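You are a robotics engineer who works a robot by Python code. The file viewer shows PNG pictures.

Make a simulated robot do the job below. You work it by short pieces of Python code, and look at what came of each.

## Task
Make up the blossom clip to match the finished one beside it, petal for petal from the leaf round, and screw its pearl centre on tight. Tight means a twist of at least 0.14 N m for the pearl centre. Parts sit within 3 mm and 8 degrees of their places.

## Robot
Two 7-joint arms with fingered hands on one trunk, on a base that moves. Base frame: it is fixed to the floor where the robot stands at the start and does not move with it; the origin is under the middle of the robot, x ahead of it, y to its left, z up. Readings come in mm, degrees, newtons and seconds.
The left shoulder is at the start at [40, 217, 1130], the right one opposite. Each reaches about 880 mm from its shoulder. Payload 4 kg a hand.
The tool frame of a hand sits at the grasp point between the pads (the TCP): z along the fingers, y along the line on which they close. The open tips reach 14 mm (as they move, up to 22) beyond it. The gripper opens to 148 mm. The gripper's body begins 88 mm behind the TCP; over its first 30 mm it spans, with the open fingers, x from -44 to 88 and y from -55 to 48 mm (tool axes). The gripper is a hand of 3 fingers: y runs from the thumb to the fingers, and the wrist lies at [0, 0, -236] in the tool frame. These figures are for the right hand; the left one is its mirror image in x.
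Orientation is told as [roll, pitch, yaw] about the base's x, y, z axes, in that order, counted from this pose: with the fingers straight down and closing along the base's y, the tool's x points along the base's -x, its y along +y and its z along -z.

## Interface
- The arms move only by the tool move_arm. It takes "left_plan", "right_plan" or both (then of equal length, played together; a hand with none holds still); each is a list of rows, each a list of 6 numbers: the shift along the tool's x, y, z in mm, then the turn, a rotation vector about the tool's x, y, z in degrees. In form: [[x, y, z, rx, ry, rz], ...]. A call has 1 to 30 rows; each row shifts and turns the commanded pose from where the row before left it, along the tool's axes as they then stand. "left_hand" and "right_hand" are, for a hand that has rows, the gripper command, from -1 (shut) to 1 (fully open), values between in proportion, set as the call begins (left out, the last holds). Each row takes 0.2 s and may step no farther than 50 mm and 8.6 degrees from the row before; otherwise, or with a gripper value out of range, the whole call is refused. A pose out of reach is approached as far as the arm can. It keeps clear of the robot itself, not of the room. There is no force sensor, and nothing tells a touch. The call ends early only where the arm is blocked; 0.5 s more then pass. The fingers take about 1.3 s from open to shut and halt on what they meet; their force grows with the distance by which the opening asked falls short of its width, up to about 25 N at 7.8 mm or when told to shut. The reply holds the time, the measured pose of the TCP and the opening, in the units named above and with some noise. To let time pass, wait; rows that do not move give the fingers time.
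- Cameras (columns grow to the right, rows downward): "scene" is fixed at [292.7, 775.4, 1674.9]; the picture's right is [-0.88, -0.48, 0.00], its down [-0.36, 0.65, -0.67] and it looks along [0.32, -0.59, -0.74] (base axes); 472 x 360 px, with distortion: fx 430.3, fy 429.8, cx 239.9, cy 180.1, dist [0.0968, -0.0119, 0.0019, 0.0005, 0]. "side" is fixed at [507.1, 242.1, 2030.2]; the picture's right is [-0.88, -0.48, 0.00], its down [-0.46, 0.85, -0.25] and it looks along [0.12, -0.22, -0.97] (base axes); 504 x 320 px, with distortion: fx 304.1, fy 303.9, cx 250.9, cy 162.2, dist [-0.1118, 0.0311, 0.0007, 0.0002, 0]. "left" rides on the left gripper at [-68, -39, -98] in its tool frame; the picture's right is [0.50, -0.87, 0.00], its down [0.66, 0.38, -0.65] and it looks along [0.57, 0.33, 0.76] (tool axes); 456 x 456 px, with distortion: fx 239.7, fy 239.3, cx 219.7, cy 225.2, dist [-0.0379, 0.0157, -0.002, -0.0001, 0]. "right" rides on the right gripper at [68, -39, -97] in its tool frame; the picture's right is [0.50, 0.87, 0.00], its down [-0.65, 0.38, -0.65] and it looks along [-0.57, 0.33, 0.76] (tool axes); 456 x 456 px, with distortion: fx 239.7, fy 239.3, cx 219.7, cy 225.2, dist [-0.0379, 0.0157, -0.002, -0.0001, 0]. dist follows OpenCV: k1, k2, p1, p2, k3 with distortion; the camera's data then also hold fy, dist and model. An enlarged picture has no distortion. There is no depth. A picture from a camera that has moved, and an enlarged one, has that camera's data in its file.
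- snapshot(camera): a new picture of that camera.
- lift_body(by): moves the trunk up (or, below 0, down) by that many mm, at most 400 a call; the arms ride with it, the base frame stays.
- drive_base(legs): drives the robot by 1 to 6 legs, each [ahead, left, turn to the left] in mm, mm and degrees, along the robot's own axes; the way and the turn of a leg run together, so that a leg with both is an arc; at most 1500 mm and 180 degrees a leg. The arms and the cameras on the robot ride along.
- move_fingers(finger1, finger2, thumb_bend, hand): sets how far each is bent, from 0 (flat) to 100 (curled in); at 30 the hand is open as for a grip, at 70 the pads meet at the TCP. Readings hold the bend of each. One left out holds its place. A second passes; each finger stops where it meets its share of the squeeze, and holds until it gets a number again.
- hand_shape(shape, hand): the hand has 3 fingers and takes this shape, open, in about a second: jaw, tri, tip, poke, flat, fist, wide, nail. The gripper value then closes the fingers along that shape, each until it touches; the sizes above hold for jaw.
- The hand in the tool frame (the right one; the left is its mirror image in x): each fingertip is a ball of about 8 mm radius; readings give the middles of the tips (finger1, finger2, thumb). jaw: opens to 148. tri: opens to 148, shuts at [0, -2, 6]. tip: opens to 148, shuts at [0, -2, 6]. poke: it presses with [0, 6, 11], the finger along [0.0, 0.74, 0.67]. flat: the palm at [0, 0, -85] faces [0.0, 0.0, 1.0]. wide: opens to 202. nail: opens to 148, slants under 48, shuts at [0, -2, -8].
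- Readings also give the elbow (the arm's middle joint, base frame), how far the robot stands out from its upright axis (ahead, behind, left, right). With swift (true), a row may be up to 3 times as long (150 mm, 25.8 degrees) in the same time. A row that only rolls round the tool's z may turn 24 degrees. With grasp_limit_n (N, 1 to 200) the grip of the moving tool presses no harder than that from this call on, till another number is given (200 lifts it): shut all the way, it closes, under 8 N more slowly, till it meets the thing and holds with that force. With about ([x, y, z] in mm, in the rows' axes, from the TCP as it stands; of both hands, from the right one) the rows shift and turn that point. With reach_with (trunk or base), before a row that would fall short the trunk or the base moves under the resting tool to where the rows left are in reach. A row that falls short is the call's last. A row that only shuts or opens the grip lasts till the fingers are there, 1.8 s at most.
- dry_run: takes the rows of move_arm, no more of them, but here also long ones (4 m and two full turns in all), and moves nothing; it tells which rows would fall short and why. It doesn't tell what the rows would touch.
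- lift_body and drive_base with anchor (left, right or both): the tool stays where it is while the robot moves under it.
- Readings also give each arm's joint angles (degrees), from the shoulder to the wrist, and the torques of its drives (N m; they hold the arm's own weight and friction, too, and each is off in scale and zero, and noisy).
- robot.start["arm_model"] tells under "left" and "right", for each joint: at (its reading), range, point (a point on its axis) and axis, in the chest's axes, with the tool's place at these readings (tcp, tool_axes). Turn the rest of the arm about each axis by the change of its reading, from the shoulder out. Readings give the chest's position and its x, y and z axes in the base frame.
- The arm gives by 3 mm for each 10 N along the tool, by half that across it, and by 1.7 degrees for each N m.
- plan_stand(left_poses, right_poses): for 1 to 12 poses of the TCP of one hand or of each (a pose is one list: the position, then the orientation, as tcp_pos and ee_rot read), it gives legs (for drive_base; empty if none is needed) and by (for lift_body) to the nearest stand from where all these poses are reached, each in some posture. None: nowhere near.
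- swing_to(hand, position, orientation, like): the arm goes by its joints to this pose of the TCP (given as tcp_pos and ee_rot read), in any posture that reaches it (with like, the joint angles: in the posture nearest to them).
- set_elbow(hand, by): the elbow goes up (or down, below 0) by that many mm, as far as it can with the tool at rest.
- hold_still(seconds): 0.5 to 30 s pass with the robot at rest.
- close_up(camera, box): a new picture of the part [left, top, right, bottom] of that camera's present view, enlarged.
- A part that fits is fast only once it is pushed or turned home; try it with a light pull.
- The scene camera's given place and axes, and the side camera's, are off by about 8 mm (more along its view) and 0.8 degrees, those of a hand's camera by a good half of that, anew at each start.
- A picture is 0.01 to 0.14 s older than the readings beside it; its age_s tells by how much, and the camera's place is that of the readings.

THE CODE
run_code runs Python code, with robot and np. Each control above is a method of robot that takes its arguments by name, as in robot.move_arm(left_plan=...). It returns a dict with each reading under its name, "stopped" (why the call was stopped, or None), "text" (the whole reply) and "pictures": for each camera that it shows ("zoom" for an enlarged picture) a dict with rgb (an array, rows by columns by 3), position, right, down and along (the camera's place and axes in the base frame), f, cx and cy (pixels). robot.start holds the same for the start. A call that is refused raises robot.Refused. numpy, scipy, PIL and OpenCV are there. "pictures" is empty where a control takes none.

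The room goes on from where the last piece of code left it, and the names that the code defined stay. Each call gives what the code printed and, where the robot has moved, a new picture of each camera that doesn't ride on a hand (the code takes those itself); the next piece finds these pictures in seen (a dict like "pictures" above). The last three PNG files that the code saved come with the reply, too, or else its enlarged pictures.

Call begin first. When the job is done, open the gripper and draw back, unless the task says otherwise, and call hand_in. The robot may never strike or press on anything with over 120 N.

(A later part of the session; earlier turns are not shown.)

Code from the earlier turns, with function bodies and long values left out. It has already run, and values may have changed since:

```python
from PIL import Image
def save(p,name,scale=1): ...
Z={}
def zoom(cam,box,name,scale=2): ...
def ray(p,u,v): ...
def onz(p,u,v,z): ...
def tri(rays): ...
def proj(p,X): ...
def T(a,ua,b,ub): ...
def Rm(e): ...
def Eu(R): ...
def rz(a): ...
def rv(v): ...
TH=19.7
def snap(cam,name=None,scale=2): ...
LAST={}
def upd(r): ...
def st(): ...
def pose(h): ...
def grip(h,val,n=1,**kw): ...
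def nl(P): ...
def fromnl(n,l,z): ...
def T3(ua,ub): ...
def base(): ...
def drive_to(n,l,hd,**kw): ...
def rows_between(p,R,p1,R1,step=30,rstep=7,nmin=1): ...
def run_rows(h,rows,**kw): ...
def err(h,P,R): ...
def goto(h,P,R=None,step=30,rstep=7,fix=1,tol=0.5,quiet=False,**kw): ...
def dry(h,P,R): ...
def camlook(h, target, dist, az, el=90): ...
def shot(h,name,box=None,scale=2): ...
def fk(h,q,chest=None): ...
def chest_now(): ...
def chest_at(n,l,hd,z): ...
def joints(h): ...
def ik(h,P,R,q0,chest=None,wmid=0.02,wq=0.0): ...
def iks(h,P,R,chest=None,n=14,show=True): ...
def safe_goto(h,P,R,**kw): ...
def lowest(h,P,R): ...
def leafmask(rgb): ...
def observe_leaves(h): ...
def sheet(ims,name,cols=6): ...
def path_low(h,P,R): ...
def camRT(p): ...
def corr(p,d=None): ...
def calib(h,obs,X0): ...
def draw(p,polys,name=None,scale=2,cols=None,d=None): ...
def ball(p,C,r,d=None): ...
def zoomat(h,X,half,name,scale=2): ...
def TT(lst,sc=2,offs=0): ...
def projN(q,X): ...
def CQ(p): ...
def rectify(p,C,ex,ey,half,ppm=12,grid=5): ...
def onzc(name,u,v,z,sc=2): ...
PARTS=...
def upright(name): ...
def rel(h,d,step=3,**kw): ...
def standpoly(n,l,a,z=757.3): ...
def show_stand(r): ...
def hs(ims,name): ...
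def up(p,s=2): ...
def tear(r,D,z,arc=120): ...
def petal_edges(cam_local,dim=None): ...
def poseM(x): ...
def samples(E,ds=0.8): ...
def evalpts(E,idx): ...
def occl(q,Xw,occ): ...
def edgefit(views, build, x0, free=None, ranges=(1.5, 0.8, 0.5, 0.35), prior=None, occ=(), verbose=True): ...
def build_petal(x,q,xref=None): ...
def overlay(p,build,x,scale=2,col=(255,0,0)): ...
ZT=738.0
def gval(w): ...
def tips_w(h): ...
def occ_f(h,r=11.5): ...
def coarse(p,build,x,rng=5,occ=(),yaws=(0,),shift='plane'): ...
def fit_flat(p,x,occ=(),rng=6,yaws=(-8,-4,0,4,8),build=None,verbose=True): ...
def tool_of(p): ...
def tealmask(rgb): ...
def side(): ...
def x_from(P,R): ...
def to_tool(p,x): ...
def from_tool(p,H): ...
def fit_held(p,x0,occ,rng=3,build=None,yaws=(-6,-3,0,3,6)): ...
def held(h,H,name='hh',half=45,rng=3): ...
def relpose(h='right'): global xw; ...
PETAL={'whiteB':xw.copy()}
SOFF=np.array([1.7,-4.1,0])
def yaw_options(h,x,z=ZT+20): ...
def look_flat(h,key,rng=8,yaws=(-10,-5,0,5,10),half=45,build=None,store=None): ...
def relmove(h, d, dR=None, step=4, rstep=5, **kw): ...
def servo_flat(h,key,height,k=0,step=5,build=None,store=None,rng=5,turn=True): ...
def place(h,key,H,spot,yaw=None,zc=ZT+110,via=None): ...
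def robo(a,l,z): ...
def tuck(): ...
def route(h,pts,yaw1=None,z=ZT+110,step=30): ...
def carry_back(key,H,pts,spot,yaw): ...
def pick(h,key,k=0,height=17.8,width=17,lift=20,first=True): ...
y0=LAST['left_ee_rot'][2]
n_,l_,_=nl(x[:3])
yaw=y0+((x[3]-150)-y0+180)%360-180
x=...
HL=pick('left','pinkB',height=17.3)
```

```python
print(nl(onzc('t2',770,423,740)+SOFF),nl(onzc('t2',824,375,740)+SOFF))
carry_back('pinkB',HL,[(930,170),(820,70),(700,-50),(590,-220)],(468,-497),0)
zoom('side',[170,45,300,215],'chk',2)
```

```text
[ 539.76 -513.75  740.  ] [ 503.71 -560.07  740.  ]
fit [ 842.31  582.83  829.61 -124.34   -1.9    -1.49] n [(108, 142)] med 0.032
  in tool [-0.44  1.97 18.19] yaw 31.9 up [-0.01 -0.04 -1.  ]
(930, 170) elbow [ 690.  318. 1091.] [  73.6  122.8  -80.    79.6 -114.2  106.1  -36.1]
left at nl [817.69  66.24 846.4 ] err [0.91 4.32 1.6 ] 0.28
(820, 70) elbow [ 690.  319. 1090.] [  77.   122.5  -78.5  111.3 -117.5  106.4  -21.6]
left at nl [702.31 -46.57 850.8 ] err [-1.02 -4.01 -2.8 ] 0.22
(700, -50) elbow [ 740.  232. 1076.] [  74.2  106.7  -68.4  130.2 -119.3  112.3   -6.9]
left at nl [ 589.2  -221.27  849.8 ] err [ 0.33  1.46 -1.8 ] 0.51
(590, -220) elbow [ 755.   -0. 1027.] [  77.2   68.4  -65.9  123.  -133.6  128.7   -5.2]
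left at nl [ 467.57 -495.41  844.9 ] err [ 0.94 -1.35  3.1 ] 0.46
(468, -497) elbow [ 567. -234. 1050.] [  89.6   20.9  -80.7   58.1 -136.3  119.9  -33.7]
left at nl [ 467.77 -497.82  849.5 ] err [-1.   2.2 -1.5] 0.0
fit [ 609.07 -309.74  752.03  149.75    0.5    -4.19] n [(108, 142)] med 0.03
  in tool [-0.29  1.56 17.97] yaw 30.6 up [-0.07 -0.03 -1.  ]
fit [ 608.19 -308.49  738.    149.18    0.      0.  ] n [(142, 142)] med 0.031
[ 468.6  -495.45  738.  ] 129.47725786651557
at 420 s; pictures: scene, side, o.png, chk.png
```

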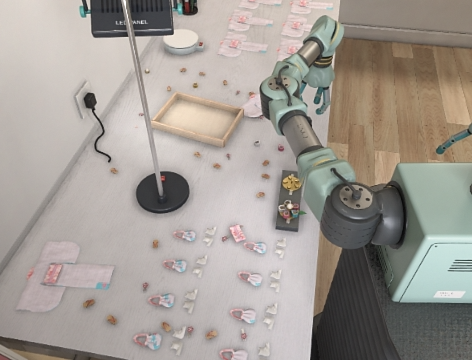

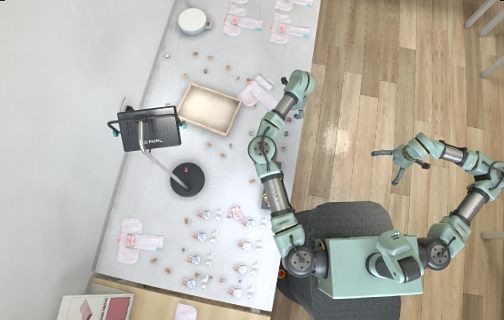

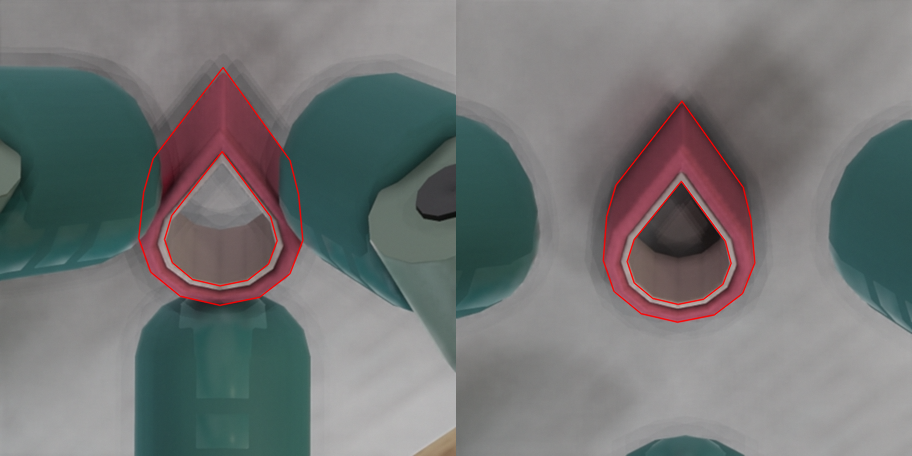

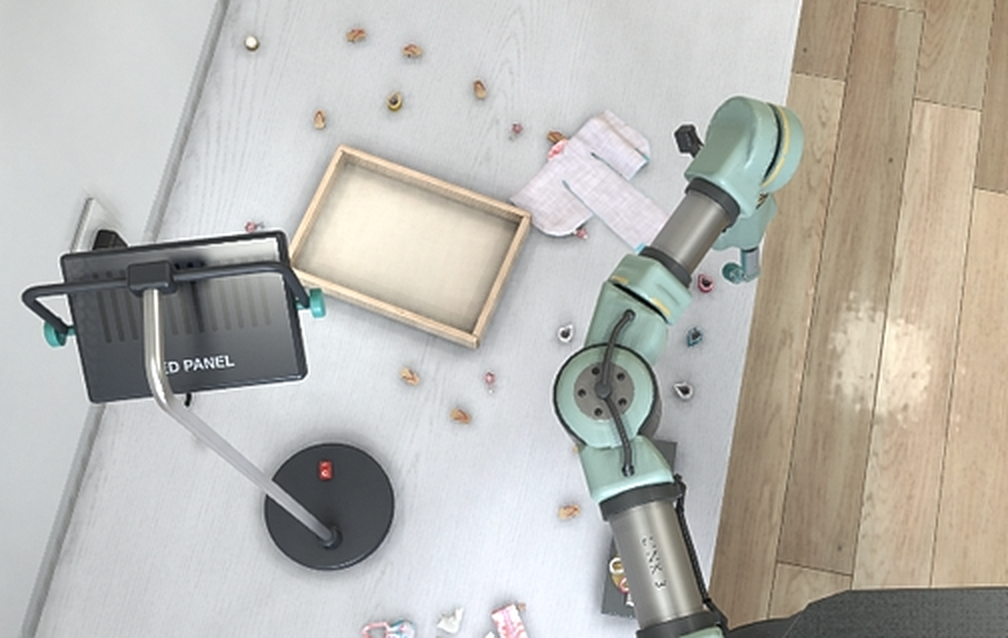

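```python
grip('left',1)
safe_goto('left',fromnl(385,-330,900),Rm([0,0,TH-60]))
p=shot('left','gap',scale=0); q=CQ(p); b=base(); print(nl(q['position']),nl(np.r_[b[:2],0]),b[2]-TH)
def rect_poly(a,w,z): return [robo(x_,y_,z) for x_,y_ in[(a,w),(a,-w),(-a,-w),(-a,w),(a,w)]]
edge=[fromnl(412+(l+274)*0.0335,l,738) for l in np.linspace(-400,330,12)]
polys=[edge]+[[robo(x_,w,738) for x_ in np.linspace(-200,230,8)] for w in(130,150,170,190)]
draw(p,polys,'o.png',cols=[(0,255,0),(255,0,0),(255,255,0),(255,0,255),(0,255,255)])
zoom('side',[265,185,405,320],'chk',2)
```

```text
left at nl [ 385.45 -330.79  899.9 ] err [-0.69  0.6   0.1 ] 0.22
[ 387.2 -408.7  995.1] [181.66  96.19   0.  ] -79.6
at 423 s; pictures: scene, side, o.png, chk.png
```

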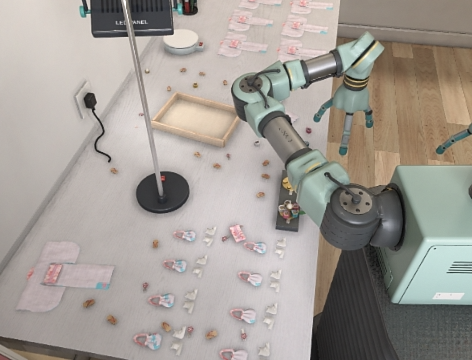

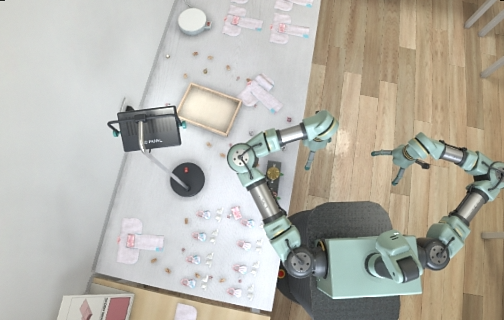

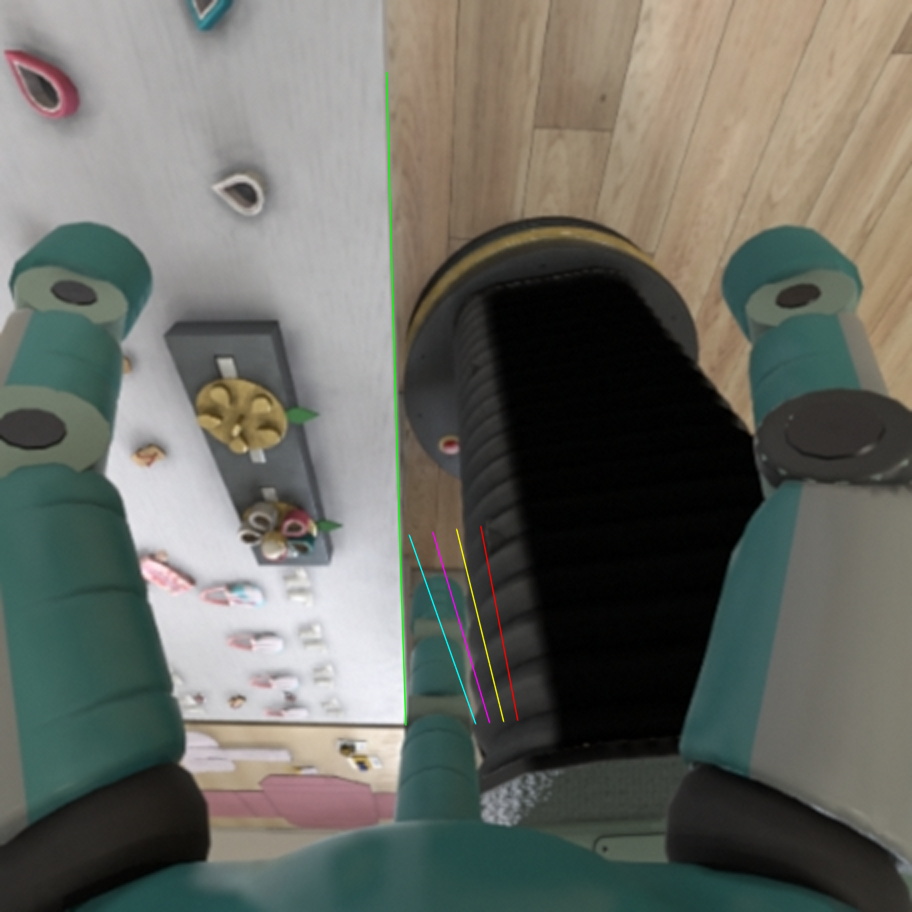

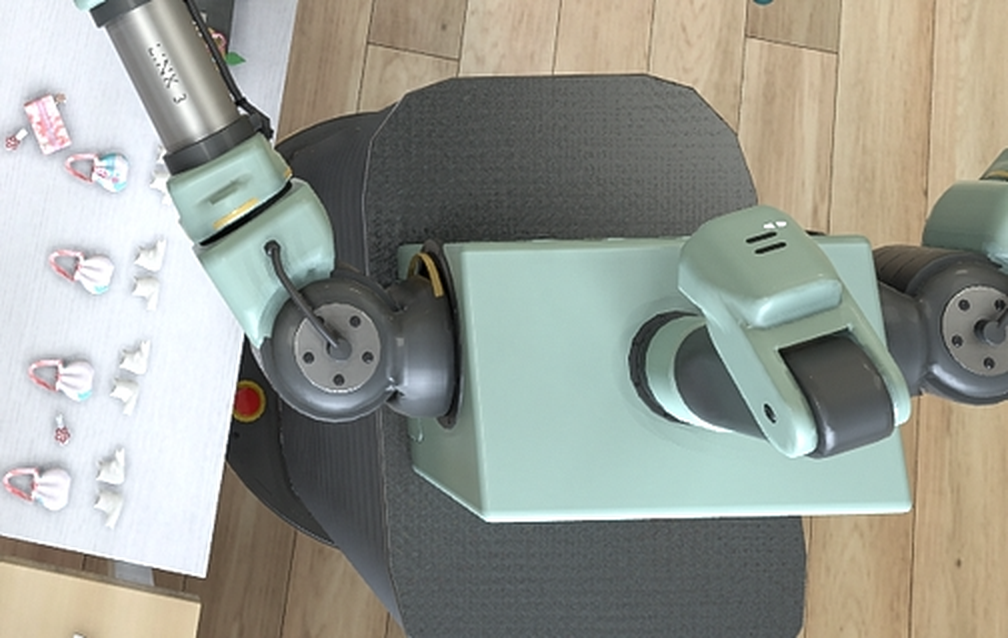

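```python
print('stool',nl(onzc('full_side',1383,88,0,3)),nl(onzc('full_side',1430,110,0,3)),LAST['stands out'])
upd(robot.drive_base(legs=[[0,0,TH-91.8-base()[2]]]))
drive_to(165,-690,-91.8)
def edge_n(l): return 412+(l+274)*0.0335
print(edge_n(-690)-nl(np.r_[base()[:2],0])[0],nl(pose('left')[0]))
p=shot('left','gap',scale=0)
edge=[fromnl(edge_n(l),l,738) for l in np.linspace(-1150,-300,12)]
draw(p,[edge]+[[robo(x_,w,738) for x_ in np.linspace(-200,230,8)] for w in(150,170)],'o.png',cols=[(0,255,0),(255,0,0),(255,255,0)])
```

```text
stool [ -964.84 -1900.32     0.  ] [-1095.13 -1846.12     0.  ] [564.0, 276.0, 451.0, 550.0]
base [ 161.4  -682.45    0.  ] -92.8
236.66797336041608 [  264.57 -1148.08   900.3 ]
at 430 s; pictures: scene, side, o.png
```

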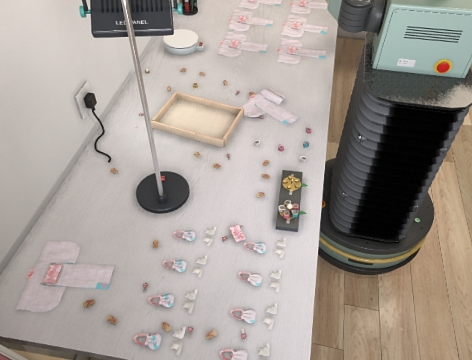

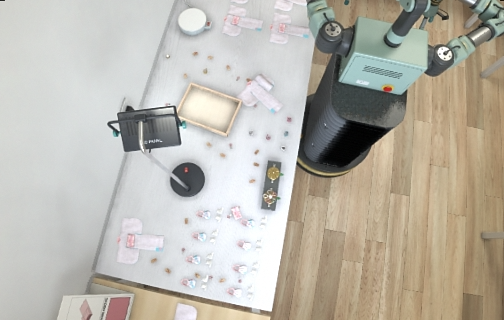

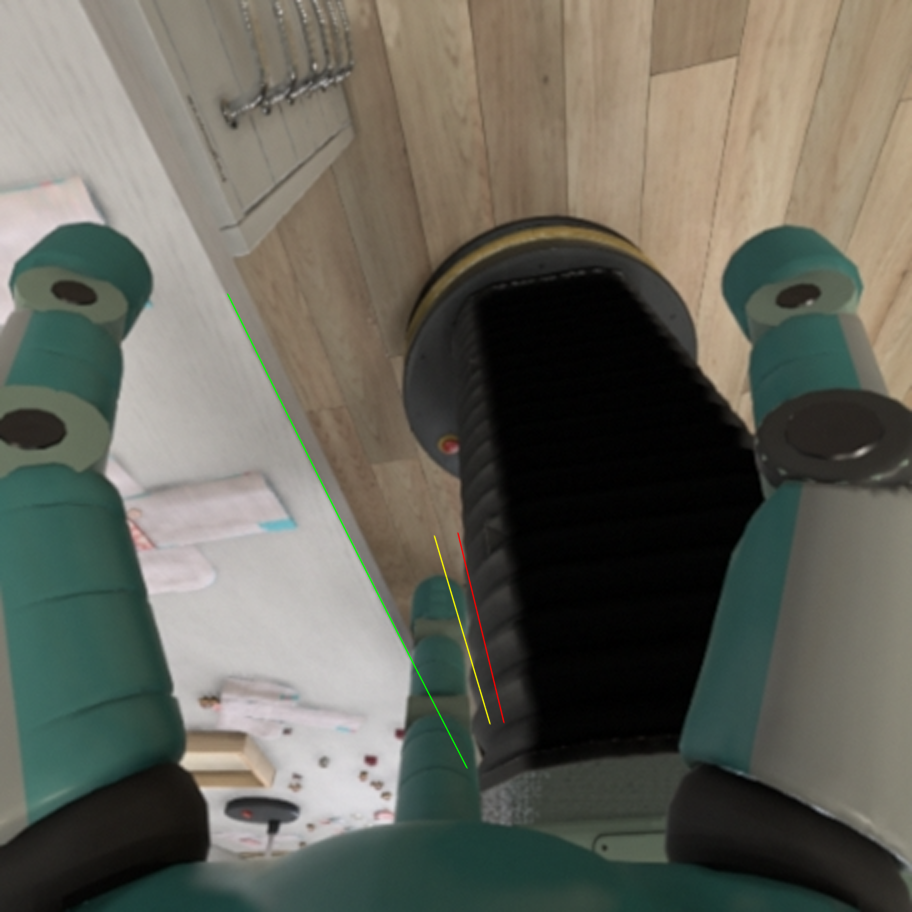

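```python
print(joints('left'),LAST['left_ee_rot'])
grip('left',gval(40))
ok=route('left',[(450,-1110),(600,-1000),(750,-860),(850,-770),(930,-740)],TH+150,z=880)
NUT={'pearl':np.r_[PARTS['pearl'][:2],ZT,0,0,0]}
p=zoomat('left',NUT['pearl'][:3]+[0,0,8],45,'n0',0); f=shot('left','nf0',scale=0); hs([up(p),up(f)],'o.png')
```

```text
[  95.7   32.1  -78.9  108.1 -126.1  126.7  -37.9] [-0.3, 0.0, -53.5]
(450, -1110) elbow [ 674. -950. 1052.] [  90.8   61.6  -75.3  119.  -128.8  129.1  -13.9]
(600, -1000) elbow [ 740. -769. 1046.] [  87.    92.4  -70.2  126.3 -127.3  130.4    6.8]
left at nl [ 747.62 -859.53  881.  ] err [ 2.4   0.36 -1.  ] 0.42
(750, -860) elbow [ 709. -586. 1058.] [  89.2  121.4  -75.6  116.4 -128.5  127.3   14.2]
(850, -770) elbow [ 692. -547. 1057.] [  90.   128.4  -77.1   95.8 -135.3  129.3   29.3]
(930, -740) elbow [ 707. -578. 1057.] [  89.1  123.1  -76.5   72.2 -138.6  127.7   56.2]
at 443 s; pictures: scene, side, o.png
```

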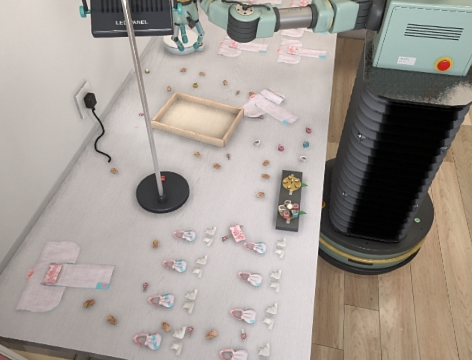

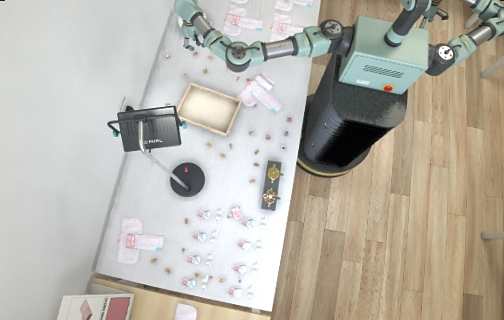

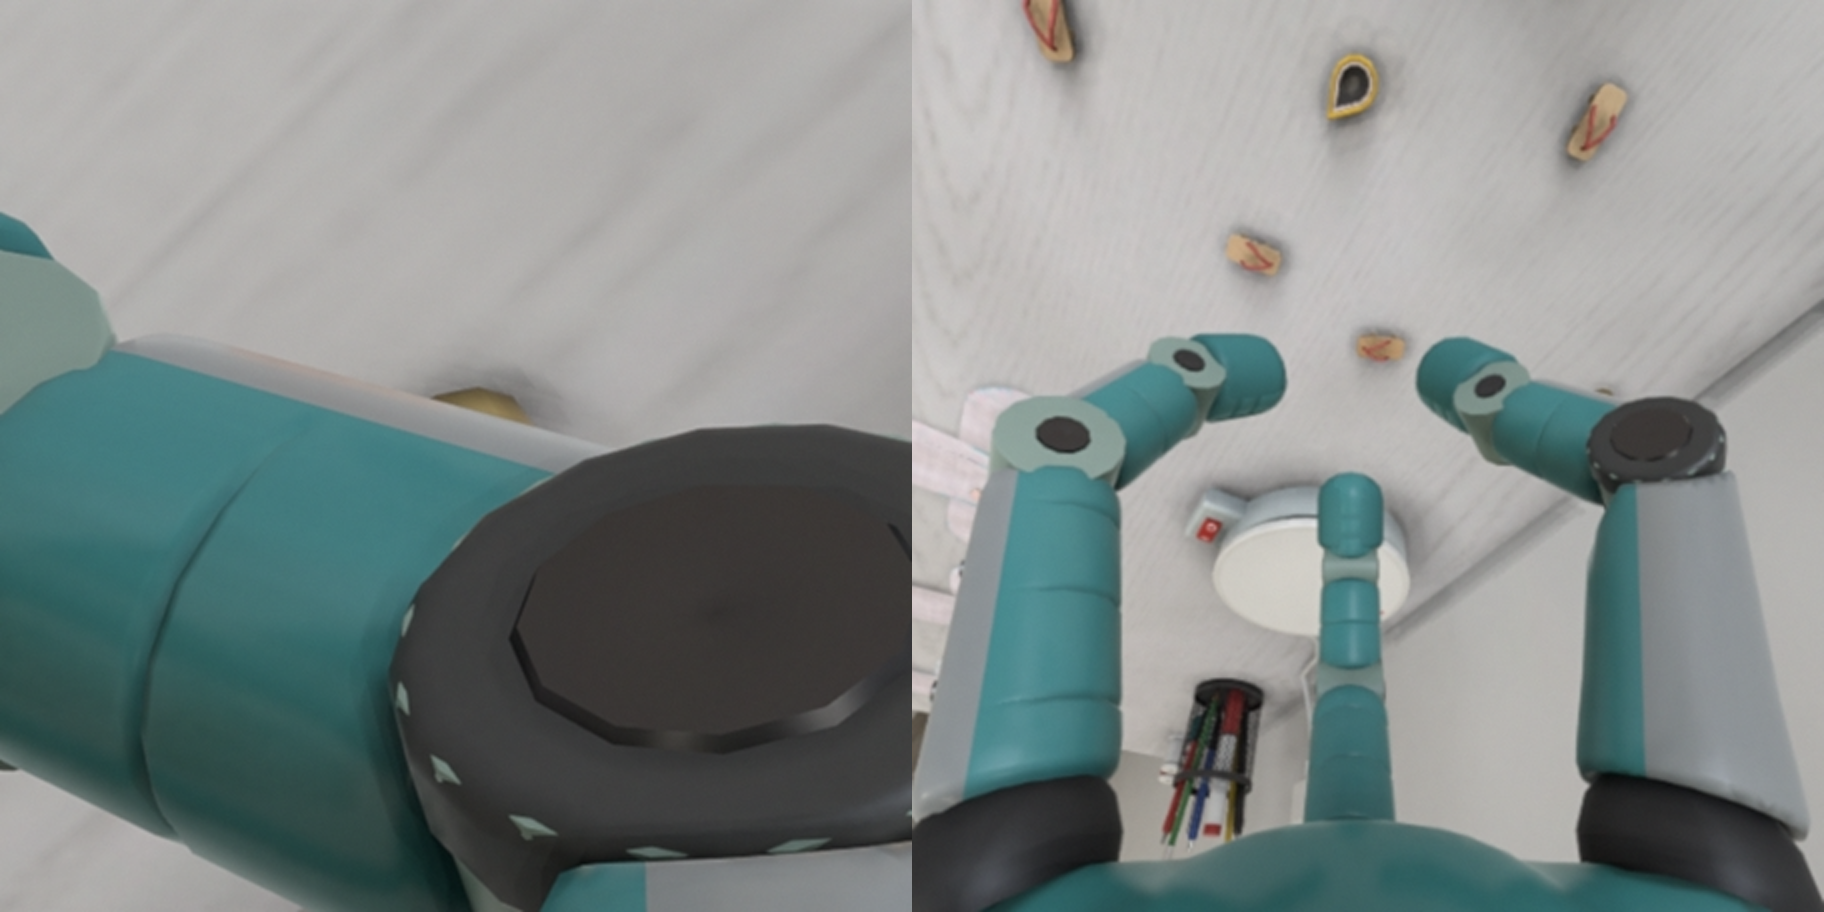

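```python
for uv in [(1700,398),(1822,301),(1720,405),(1822,318),(1400,625),(1400,640)]: print(uv,nl(onzc('nf0',uv[0]-912,uv[1],738)))
upd(robot.drive_base(legs=[[0,0,1.0]]))
b=base(); bn=nl(np.r_[b[:2],0]); print(bn,b[2]-TH)
upd(robot.drive_base(legs=[[0,edge_n(bn[1])-178-bn[0],0]]))
b=base(); bn=nl(np.r_[b[:2],0]); print(bn,b[2]-TH,'edge dist',edge_n(bn[1])-bn[0])
safe_goto('left',fromnl(1040,-725,830),Rm([0,0,TH+150]))
p=zoomat('left',NUT['pearl'][:3]+[0,0,8],45,'n1',0); f=shot('left','nf1',scale=0); hs([up(p),up(f)],'o.png'); print(joints('left'))
```

```text
(1700, 398) [1153.59 -704.54  738.  ]
(1822, 301) [1153.25 -633.88  738.  ]
(1720, 405) [1169.27 -701.46  738.  ]
(1822, 318) [1163.44 -638.92  738.  ]
(1400, 625) [ 1144.82 -1016.21   738.  ]
(1400, 640) [ 1161.58 -1041.01   738.  ]
[ 160.7  -684.11    0.  ] -91.9
[ 221.93 -686.92    0.  ] -91.60000000000001 edge dist 176.23426819435997
left at nl [1041.2  -723.96  828.6 ] err [-0.78 -1.39  1.4 ] 0.24
[  94.   115.7  -85.    53.9 -136.5  118.1   49.8]
at 448 s; pictures: scene, side, o.png
```

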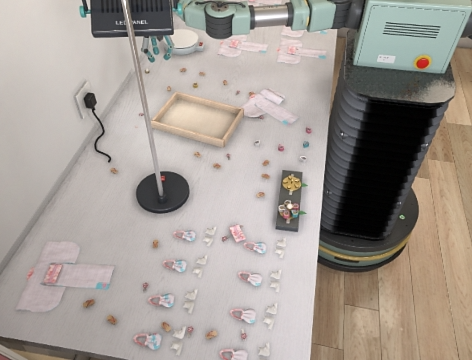

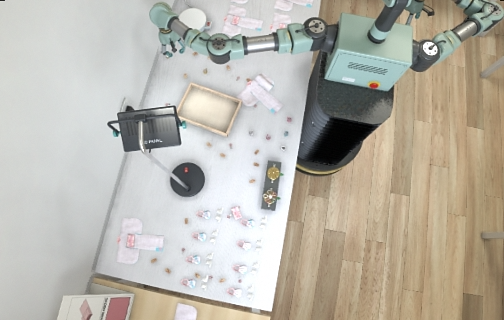

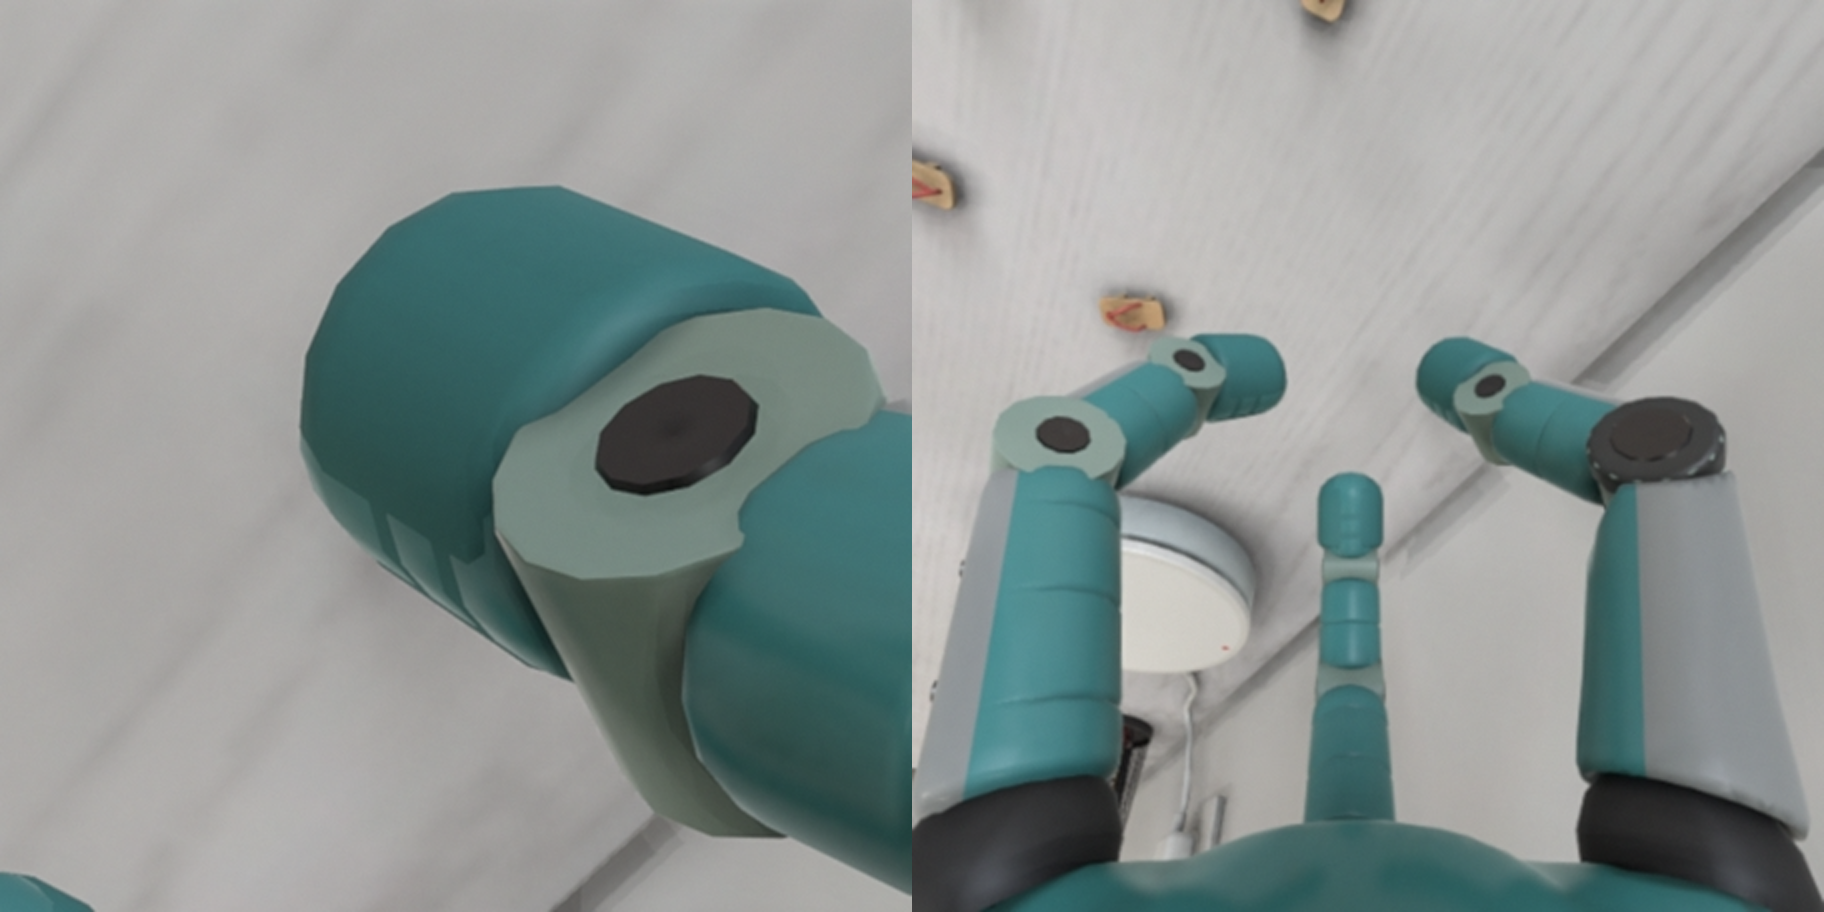

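```python
def tiltR(dir_deg,ang):
    # rotation that leans the hand's top toward table-frame direction dir_deg
    a=np.radians(TH+dir_deg); return rv(np.array([-np.sin(a),np.cos(a),0])*ang)
for t in (0,3,4,5,6,8):
    Rn=tiltR(180,t)@Rm([0,0,TH+150]); q,e,m=ik('left',fromnl(1095,-736,756),Rn,joints('left')); print(t,np.round(q),round(e,1))
Rn=tiltR(180,6)@Rm([0,0,TH+150])
safe_goto('left',fromnl(1088,-736,800),Rn,step=15)
p=zoomat('left',NUT['pearl'][:3]+[0,0,8],45,'n1',0); f=shot('left','nf1',scale=0); hs([up(p),up(f)],'o.png'); print(joints('left'))
```

```text
0 [ 126.   98. -128.   11. -119.  100.   36.] 9.3
3 [ 119.   99. -127.   14. -113.   97.   39.] 1.5
4 [  97.  100. -122.   21.  -94.   91.   45.] 0.3
5 [   8.   97. -101.   27.  -18.   76.   38.] 0.1
6 [  19.   99. -103.   31.  -27.   72.   43.] 0.0
8 [  32.  102. -104.   38.  -39.   66.   50.] 0.0
left at nl [1090.87 -736.53  798.7 ] err [-2.88 -0.46  1.3 ] 0.23
[ 102.1  108.8  -92.3   39.1 -134.7  105.2   48.8]
at 450 s; pictures: scene, side, o.png
```

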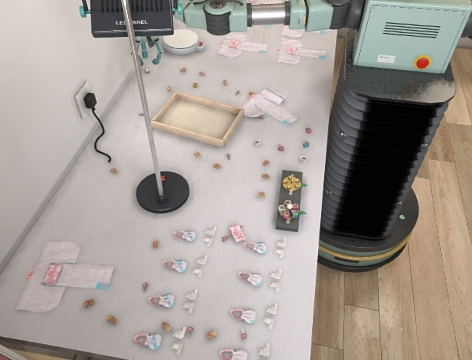

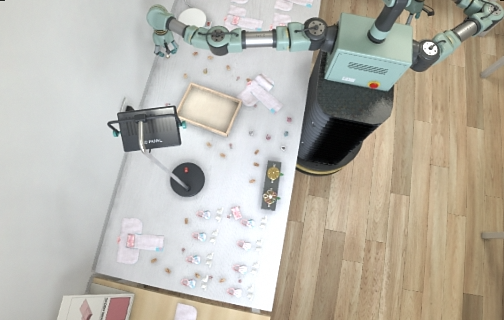

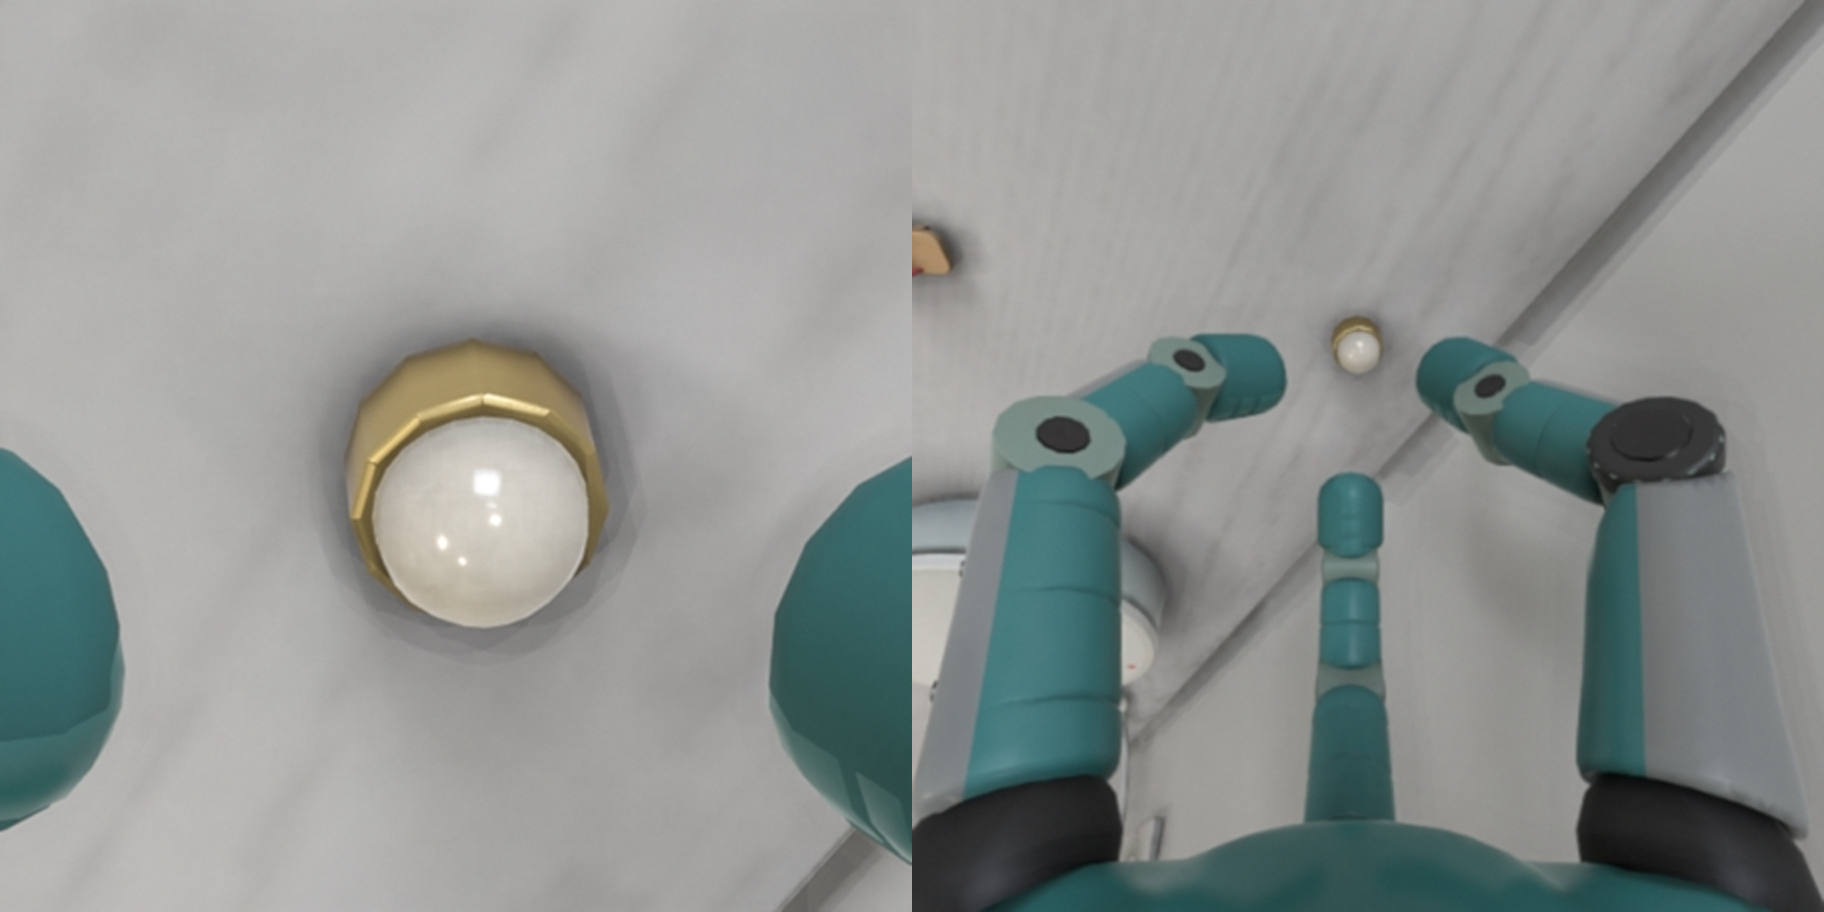

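```python
NDIM=dict(rn=9.0,hn=8.0,rs=7.4,hs=9.0)
def build_nut(x,q,xref=None):
    P,R=poseM(x[:6]); Pr,Rr=poseM((x if xref is None else xref)[:6])
    d=NDIM if len(x)==6 else dict(zip(['rn','hn','rs','hs'],x[6:]))
    dr=NDIM if len(x)==6 else dict(zip(['rn','hn','rs','hs'],(x if xref is None else xref)[6:]))
    cl=Rr.T@(q['position']-Pr); a=np.radians(np.arange(12)*30); ring=np.c_[np.cos(a),np.sin(a),np.zeros(12)]
    B=ring*d['rn']+[0,0,0.2]; T=ring*d['rn']+[0,0,d['hn']-0.2]; E=[]
    Br=ring*dr['rn']; Tr=Br+[0,0,dr['hn']]; Cr=np.array([0,0,dr['hs']])
    def hidden(X):
        v=X-cl; L=np.linalg.norm(v); v/=L; t=v@(Cr-cl); return t<L and np.linalg.norm(cl+v*t-Cr)<dr['rs']+0.3
    fac=[(ring[i]+ring[(i+1)%12])@(cl-Br[i])>0 for i in range(12)]
    for i in range(12):
        j=(i+1)%12
        if fac[i]: E.append((B[i],B[j],'b'))
        elif not(hidden(Tr[i]) or hidden(Tr[j])): E.append((T[i],T[j],'t'))
        if fac[i]!=fac[i-1]: E.append((B[i],T[i],'v'))
    v=Cr-cl; L=np.linalg.norm(v); v/=L; e1=np.cross(v,[0,0,1.]); e1/=np.linalg.norm(e1); e2=np.cross(e1,v)
    cs=lambda t,C,r: C-v*r*r/L+r*np.sqrt(1-(r/L)**2)*(e1*np.cos(t)+e2*np.sin(t))
    ts=np.radians(np.arange(0,361,10)); C=np.array([0,0,d['hs']])
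    for t0,t1 in zip(ts[:-1],ts[1:]):
        if min(cs(t0,Cr,dr['rs'])[2],cs(t1,Cr,dr['rs'])[2])>dr['hn']+0.3: E.append((cs(t0,C,d['rs']),cs(t1,C,d['rs']),'s'))
    return [(P+R@a_,P+R@b_,t) for a_,b_,t in E]
p=Z['n1']; c0=onzc('n1',481,521,ZT+9)
x=fit_flat(p,np.r_[c0[:2],ZT,0,0,0],(),2,np.arange(0,30,3),build_nut)
x2=edgefit([p],build_nut,np.r_[x,9,8,7.4,9],free=[0,1,3,6,7,8,9],ranges=(0.8,0.5,0.3,0.3)); print(nl(x2[:3]))
Image.fromarray(overlay(p,build_nut,x2,4)[500:1400,550:1400]).save('o.png')
```

```text
fit [1283.54 -325.32  738.     20.9     0.      0.  ] n [(77, 78)] med 0.033
fit [1283.61 -325.37  738.     19.37    0.      0.      9.05    8.28    7.47    8.72] n [(80, 81)] med 0.017
[1098.8  -739.02  738.  ]
at 450 s; pictures: o.png
```

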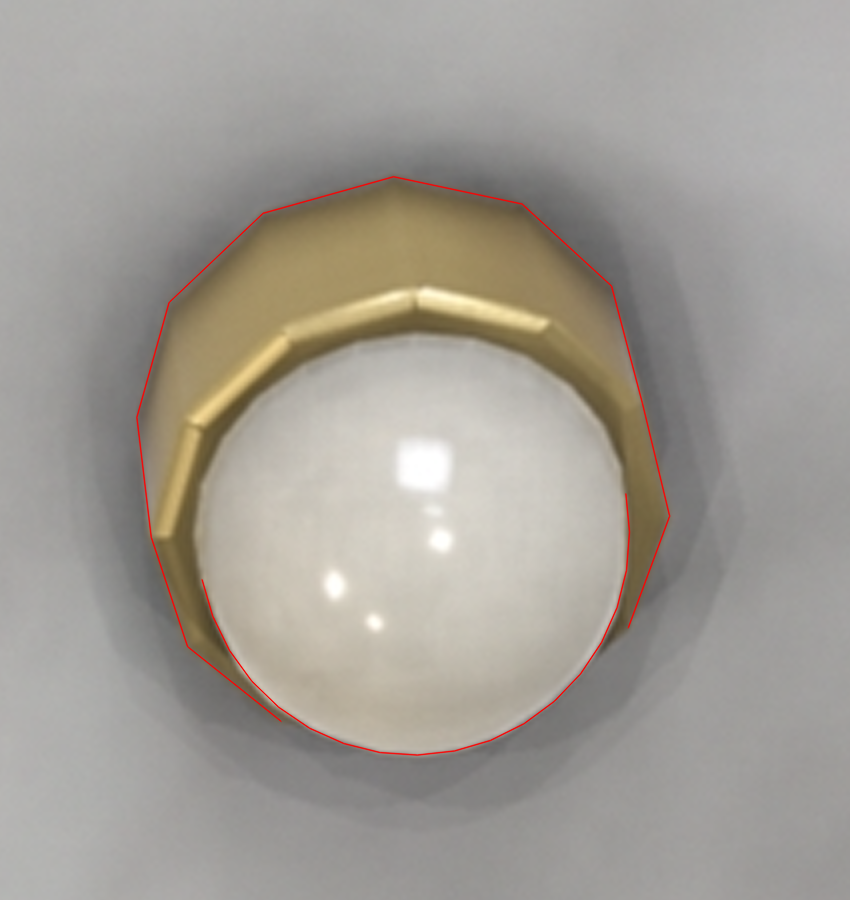

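```python
NDIM.update(rn=9.05,hn=8.3,rs=7.47,hs=8.7); NUT['pearl']=x2[:6].copy()
grip('left',gval(33))
def servo_nut(h,Rg,height,step=4):
    p,x=look_flat(h,'pearl',5,(-3,0,3),build=build_nut,store=NUT)
    xz=edgefit([p],build_nut,x,free=[0,1,2,3],ranges=(.4,.3),occ=occ_f(h),verbose=False)
    xm=x+(xz-x)*0.5 if abs(xz[2]-x[2])<4 else x
    Pt,Rt=tool_of(p); g=Rg@np.array([0,0,8.]); d=xm[:3]+[-g[0],-g[1],height]-Pt
    print('  servo d',d,'zfit',xz[2].round(1)); relmove(h,d,Rg@Rt.T,step); return p,x
print(dry('left',NUT['pearl'][:3]+[0,0,19],Rn))
servo_nut('left',Rn,40,8); servo_nut('left',Rn,26); servo_nut('left',Rn,19.0,2.5)
p,x=look_flat('left','pearl',3,(0,),build=build_nut,store=NUT); Pt,Rt=tool_of(p); print('before closing',nl(Pt-x[:3]),joints('left'),LAST['left_fingertips'])
Image.fromarray(overlay(p,build_nut,x)).save('o.png')
```

```text
every row is in reach
left fingertips at the last pose, as now bent (base frame): [[1261.0, -333.0, 750.0], [1302.0, -341.0, 754.0], [1288.0, -301.0, 754.0]]
fit [1283.56 -325.4   738.     19.17    0.      0.  ] n [(80, 81)] med 0.017
  servo d [  7.23   0.68 -21.55] zfit 738.0
fit [1283.23 -325.45  738.     21.71    0.      0.  ] n [(76, 76)] med 0.026
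  servo d [  0.01  -0.01 -13.74] zfit 738.0
fit [1281.84 -324.94  738.     19.55    0.      0.  ] n [(76, 76)] med 0.019
  servo d [-0.72 -0.79 -6.58] zfit 737.5
fit [1282.69 -326.39  738.     23.37    0.      0.  ] n [(76, 76)] med 0.057
before closing [-1.48  0.53 20.04] [ 112.4  106.8 -106.4   32.6 -129.3   97.6   49.2] [[-20.7, 11.6, 6.0], [21.6, 11.6, 5.8], [0.4, -25.1, 5.8]]
at 455 s; pictures: scene, side, o.png
```

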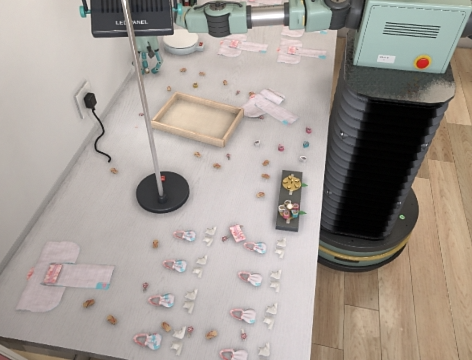

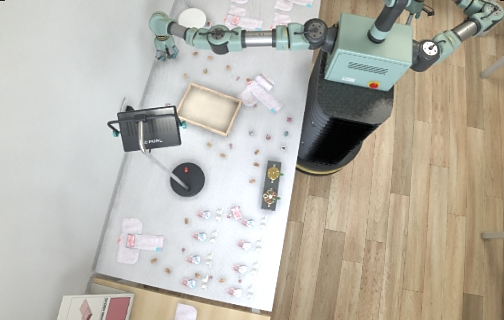

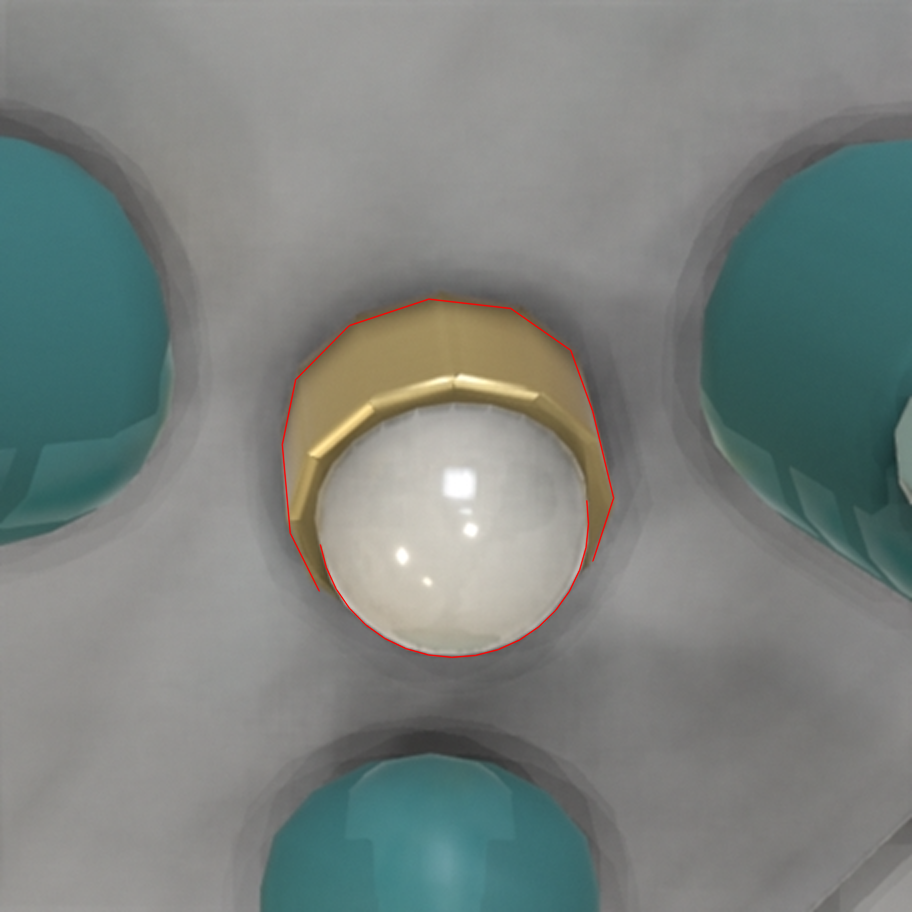

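```python
grip('left',gval(25))
relmove('left',fromnl(0.5,0,-1.6),tiltR(0,2),2,1)
print(joints('left'),LAST['left_ee_rot'],LAST['left_fingertips'])
def heldn(h,H,name='hh',half=45,rng=3):
    P,R=pose(h); p=zoomat(h,P+R@np.array([0,0,12.]),half,name,0); oc=occ_f(h,10.5); x0=from_tool(p,H)
    x=coarse(p,build_nut,x0,rng,oc,(-10,-5,0,5,10),shift='ray')
    pr=lambda xx: np.r_[(xx[4:6]-x0[4:6])*0.02]
    x=edgefit([p],build_nut,x,occ=oc,ranges=(0.6,0.4,0.3,0.25),prior=pr); H2=to_tool(p,x); print('  in tool',H2[0],'up',H2[1][:,2]); return p,x,H2
p,x=look_flat('left','pearl',3,(0,),build=build_nut,store=NUT); Pt,Rt=tool_of(p); print('before closing',nl(Pt-x[:3])); ims=[overlay(p,build_nut,x,1)]
HN=to_tool(p,x)
r=grip('left',gval(14),grasp_limit_n=6); print(r['left_gripper_width'],r['left_fingertips'])
p,x,HN=heldn('left',HN); ims.append(overlay(p,build_nut,x,1))
rel('left',[0,0,8],2.5); print(LAST['left_gripper_width'])
p,x,HN=heldn('left',HN); ims.append(overlay(p,build_nut,x,1)); hs(ims,'o.png')
```

```text
[ 118.   101.5 -114.6   20.  -125.6   98.3   41.8] [-2.3, 3.4, 169.6] [[-16.6, 10.7, 5.5], [16.5, 9.6, 5.1], [0.0, -21.0, 5.2]]
fit [1282.4  -326.9   738.     23.87    0.      0.  ] n [(61, 76)] med 0.06
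before closing [-1.13  1.   19.13]
15.6 [[-11.6, 6.6, 5.5], [12.7, 7.0, 5.6], [0.5, -14.7, 5.4]]
fit [1280.81 -325.72  740.32   51.59   -1.9    -0.19] n [(29, 76)] med 0.015
  in tool [-1.34  0.23 16.57] up [ 0.03 -0.05 -1.  ]
14.3
fit [1278.85 -321.59  746.33   49.62   -0.17    4.51] n [(27, 76)] med 0.028
  in tool [-3.71 -0.89 17.76] up [ 0.1  -0.11 -0.99]
at 460 s; pictures: scene, side, o.png
```

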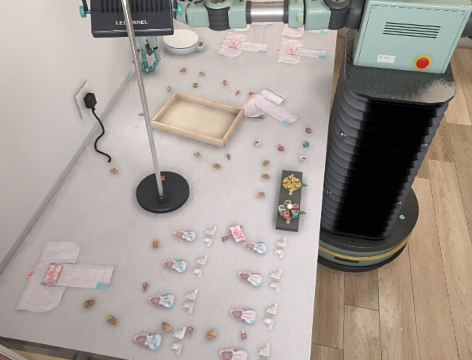

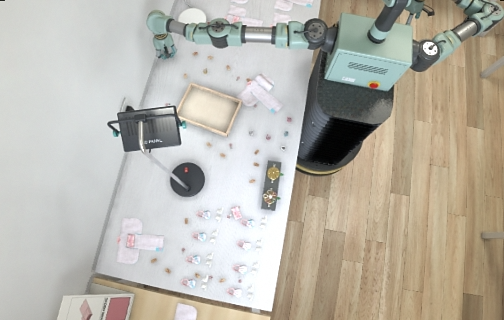

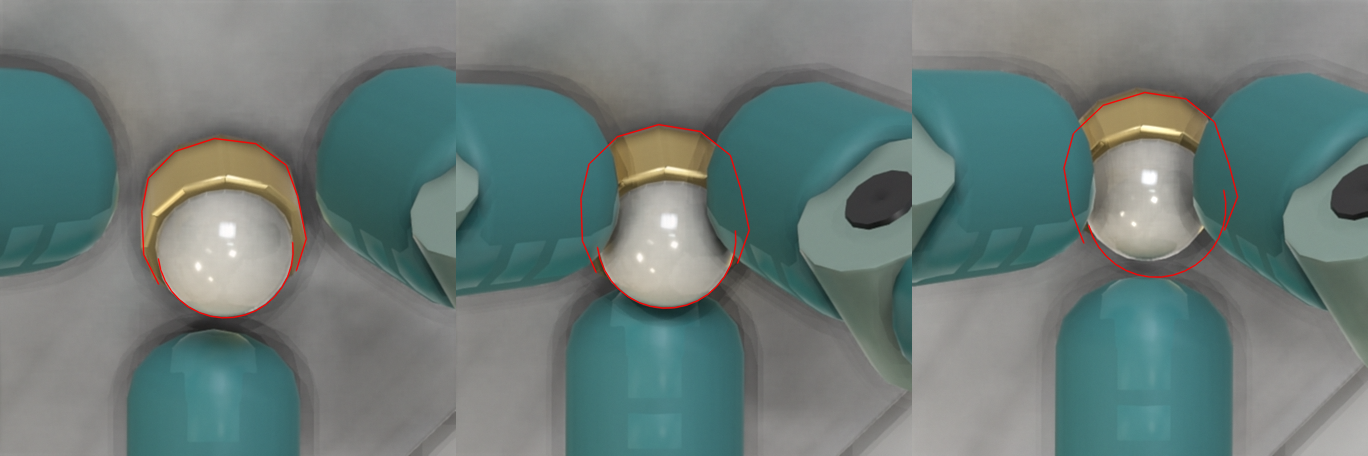

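```python
print('geta',nl(onzc('nf1',1101-912,308,745)),nl(onzc('nf1',1165-912,320,745)),nl(onzc('nf1',1322-912,10,745)))
grip('left',gval(28))
Rn4=tiltR(180,4)@Rm([0,0,TH+150])
servo_nut('left',Rn4,23); servo_nut('left',Rn4,19.6,2.5)
r=grip('left',gval(18)); print(r['left_gripper_width'],r['left_fingertips'])
relmove('left',fromnl(-42,6,0),tiltR(0,4),3,1)
print(nl(pose('left')[0]),LAST['left_ee_rot'],joints('left'),LAST['left_gripper_width'])
grip('left',gval(30)); rel('left',[0,0,14],4)
NUT['pearl'][:3]+=fromnl(-42,6,0)
p,x=look_flat('left','pearl',6,np.arange(-15,15,3),build=build_nut,store=NUT); print(nl(x[:3]))
f=shot('left','nf1',scale=0); hs([overlay(p,build_nut,x),up(f)],'o.png')
```

```text
geta [1018.54 -763.05  745.  ] [1037.14 -758.22  745.  ] [1046.15 -666.92  745.  ]
fit [1282.74 -324.41  738.     24.7     0.      0.  ] n [(76, 76)] med 0.03
  servo d [ 0.94 -0.61 -3.2 ] zfit 738.1
fit [1283.66 -324.64  738.     25.33    0.      0.  ] n [(76, 76)] med 0.039
  servo d [ 0.08 -0.18 -3.38] zfit 738.2
17.3 [[-13.1, 8.3, 6.0], [14.1, 8.3, 5.5], [0.2, -16.0, 5.8]]
[1056.04 -735.32  757.9 ] [-0.2, 0.3, 169.6] [ 109.5  112.3 -102.8   44.7 -133.1  106.9   51.1] 18.1
fit [1249.86 -334.88  738.     19.63    0.      0.  ] n [(18, 81)] med 0.075
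[1063.82 -736.6   738.  ]
at 470 s; pictures: scene, side, o.png
```

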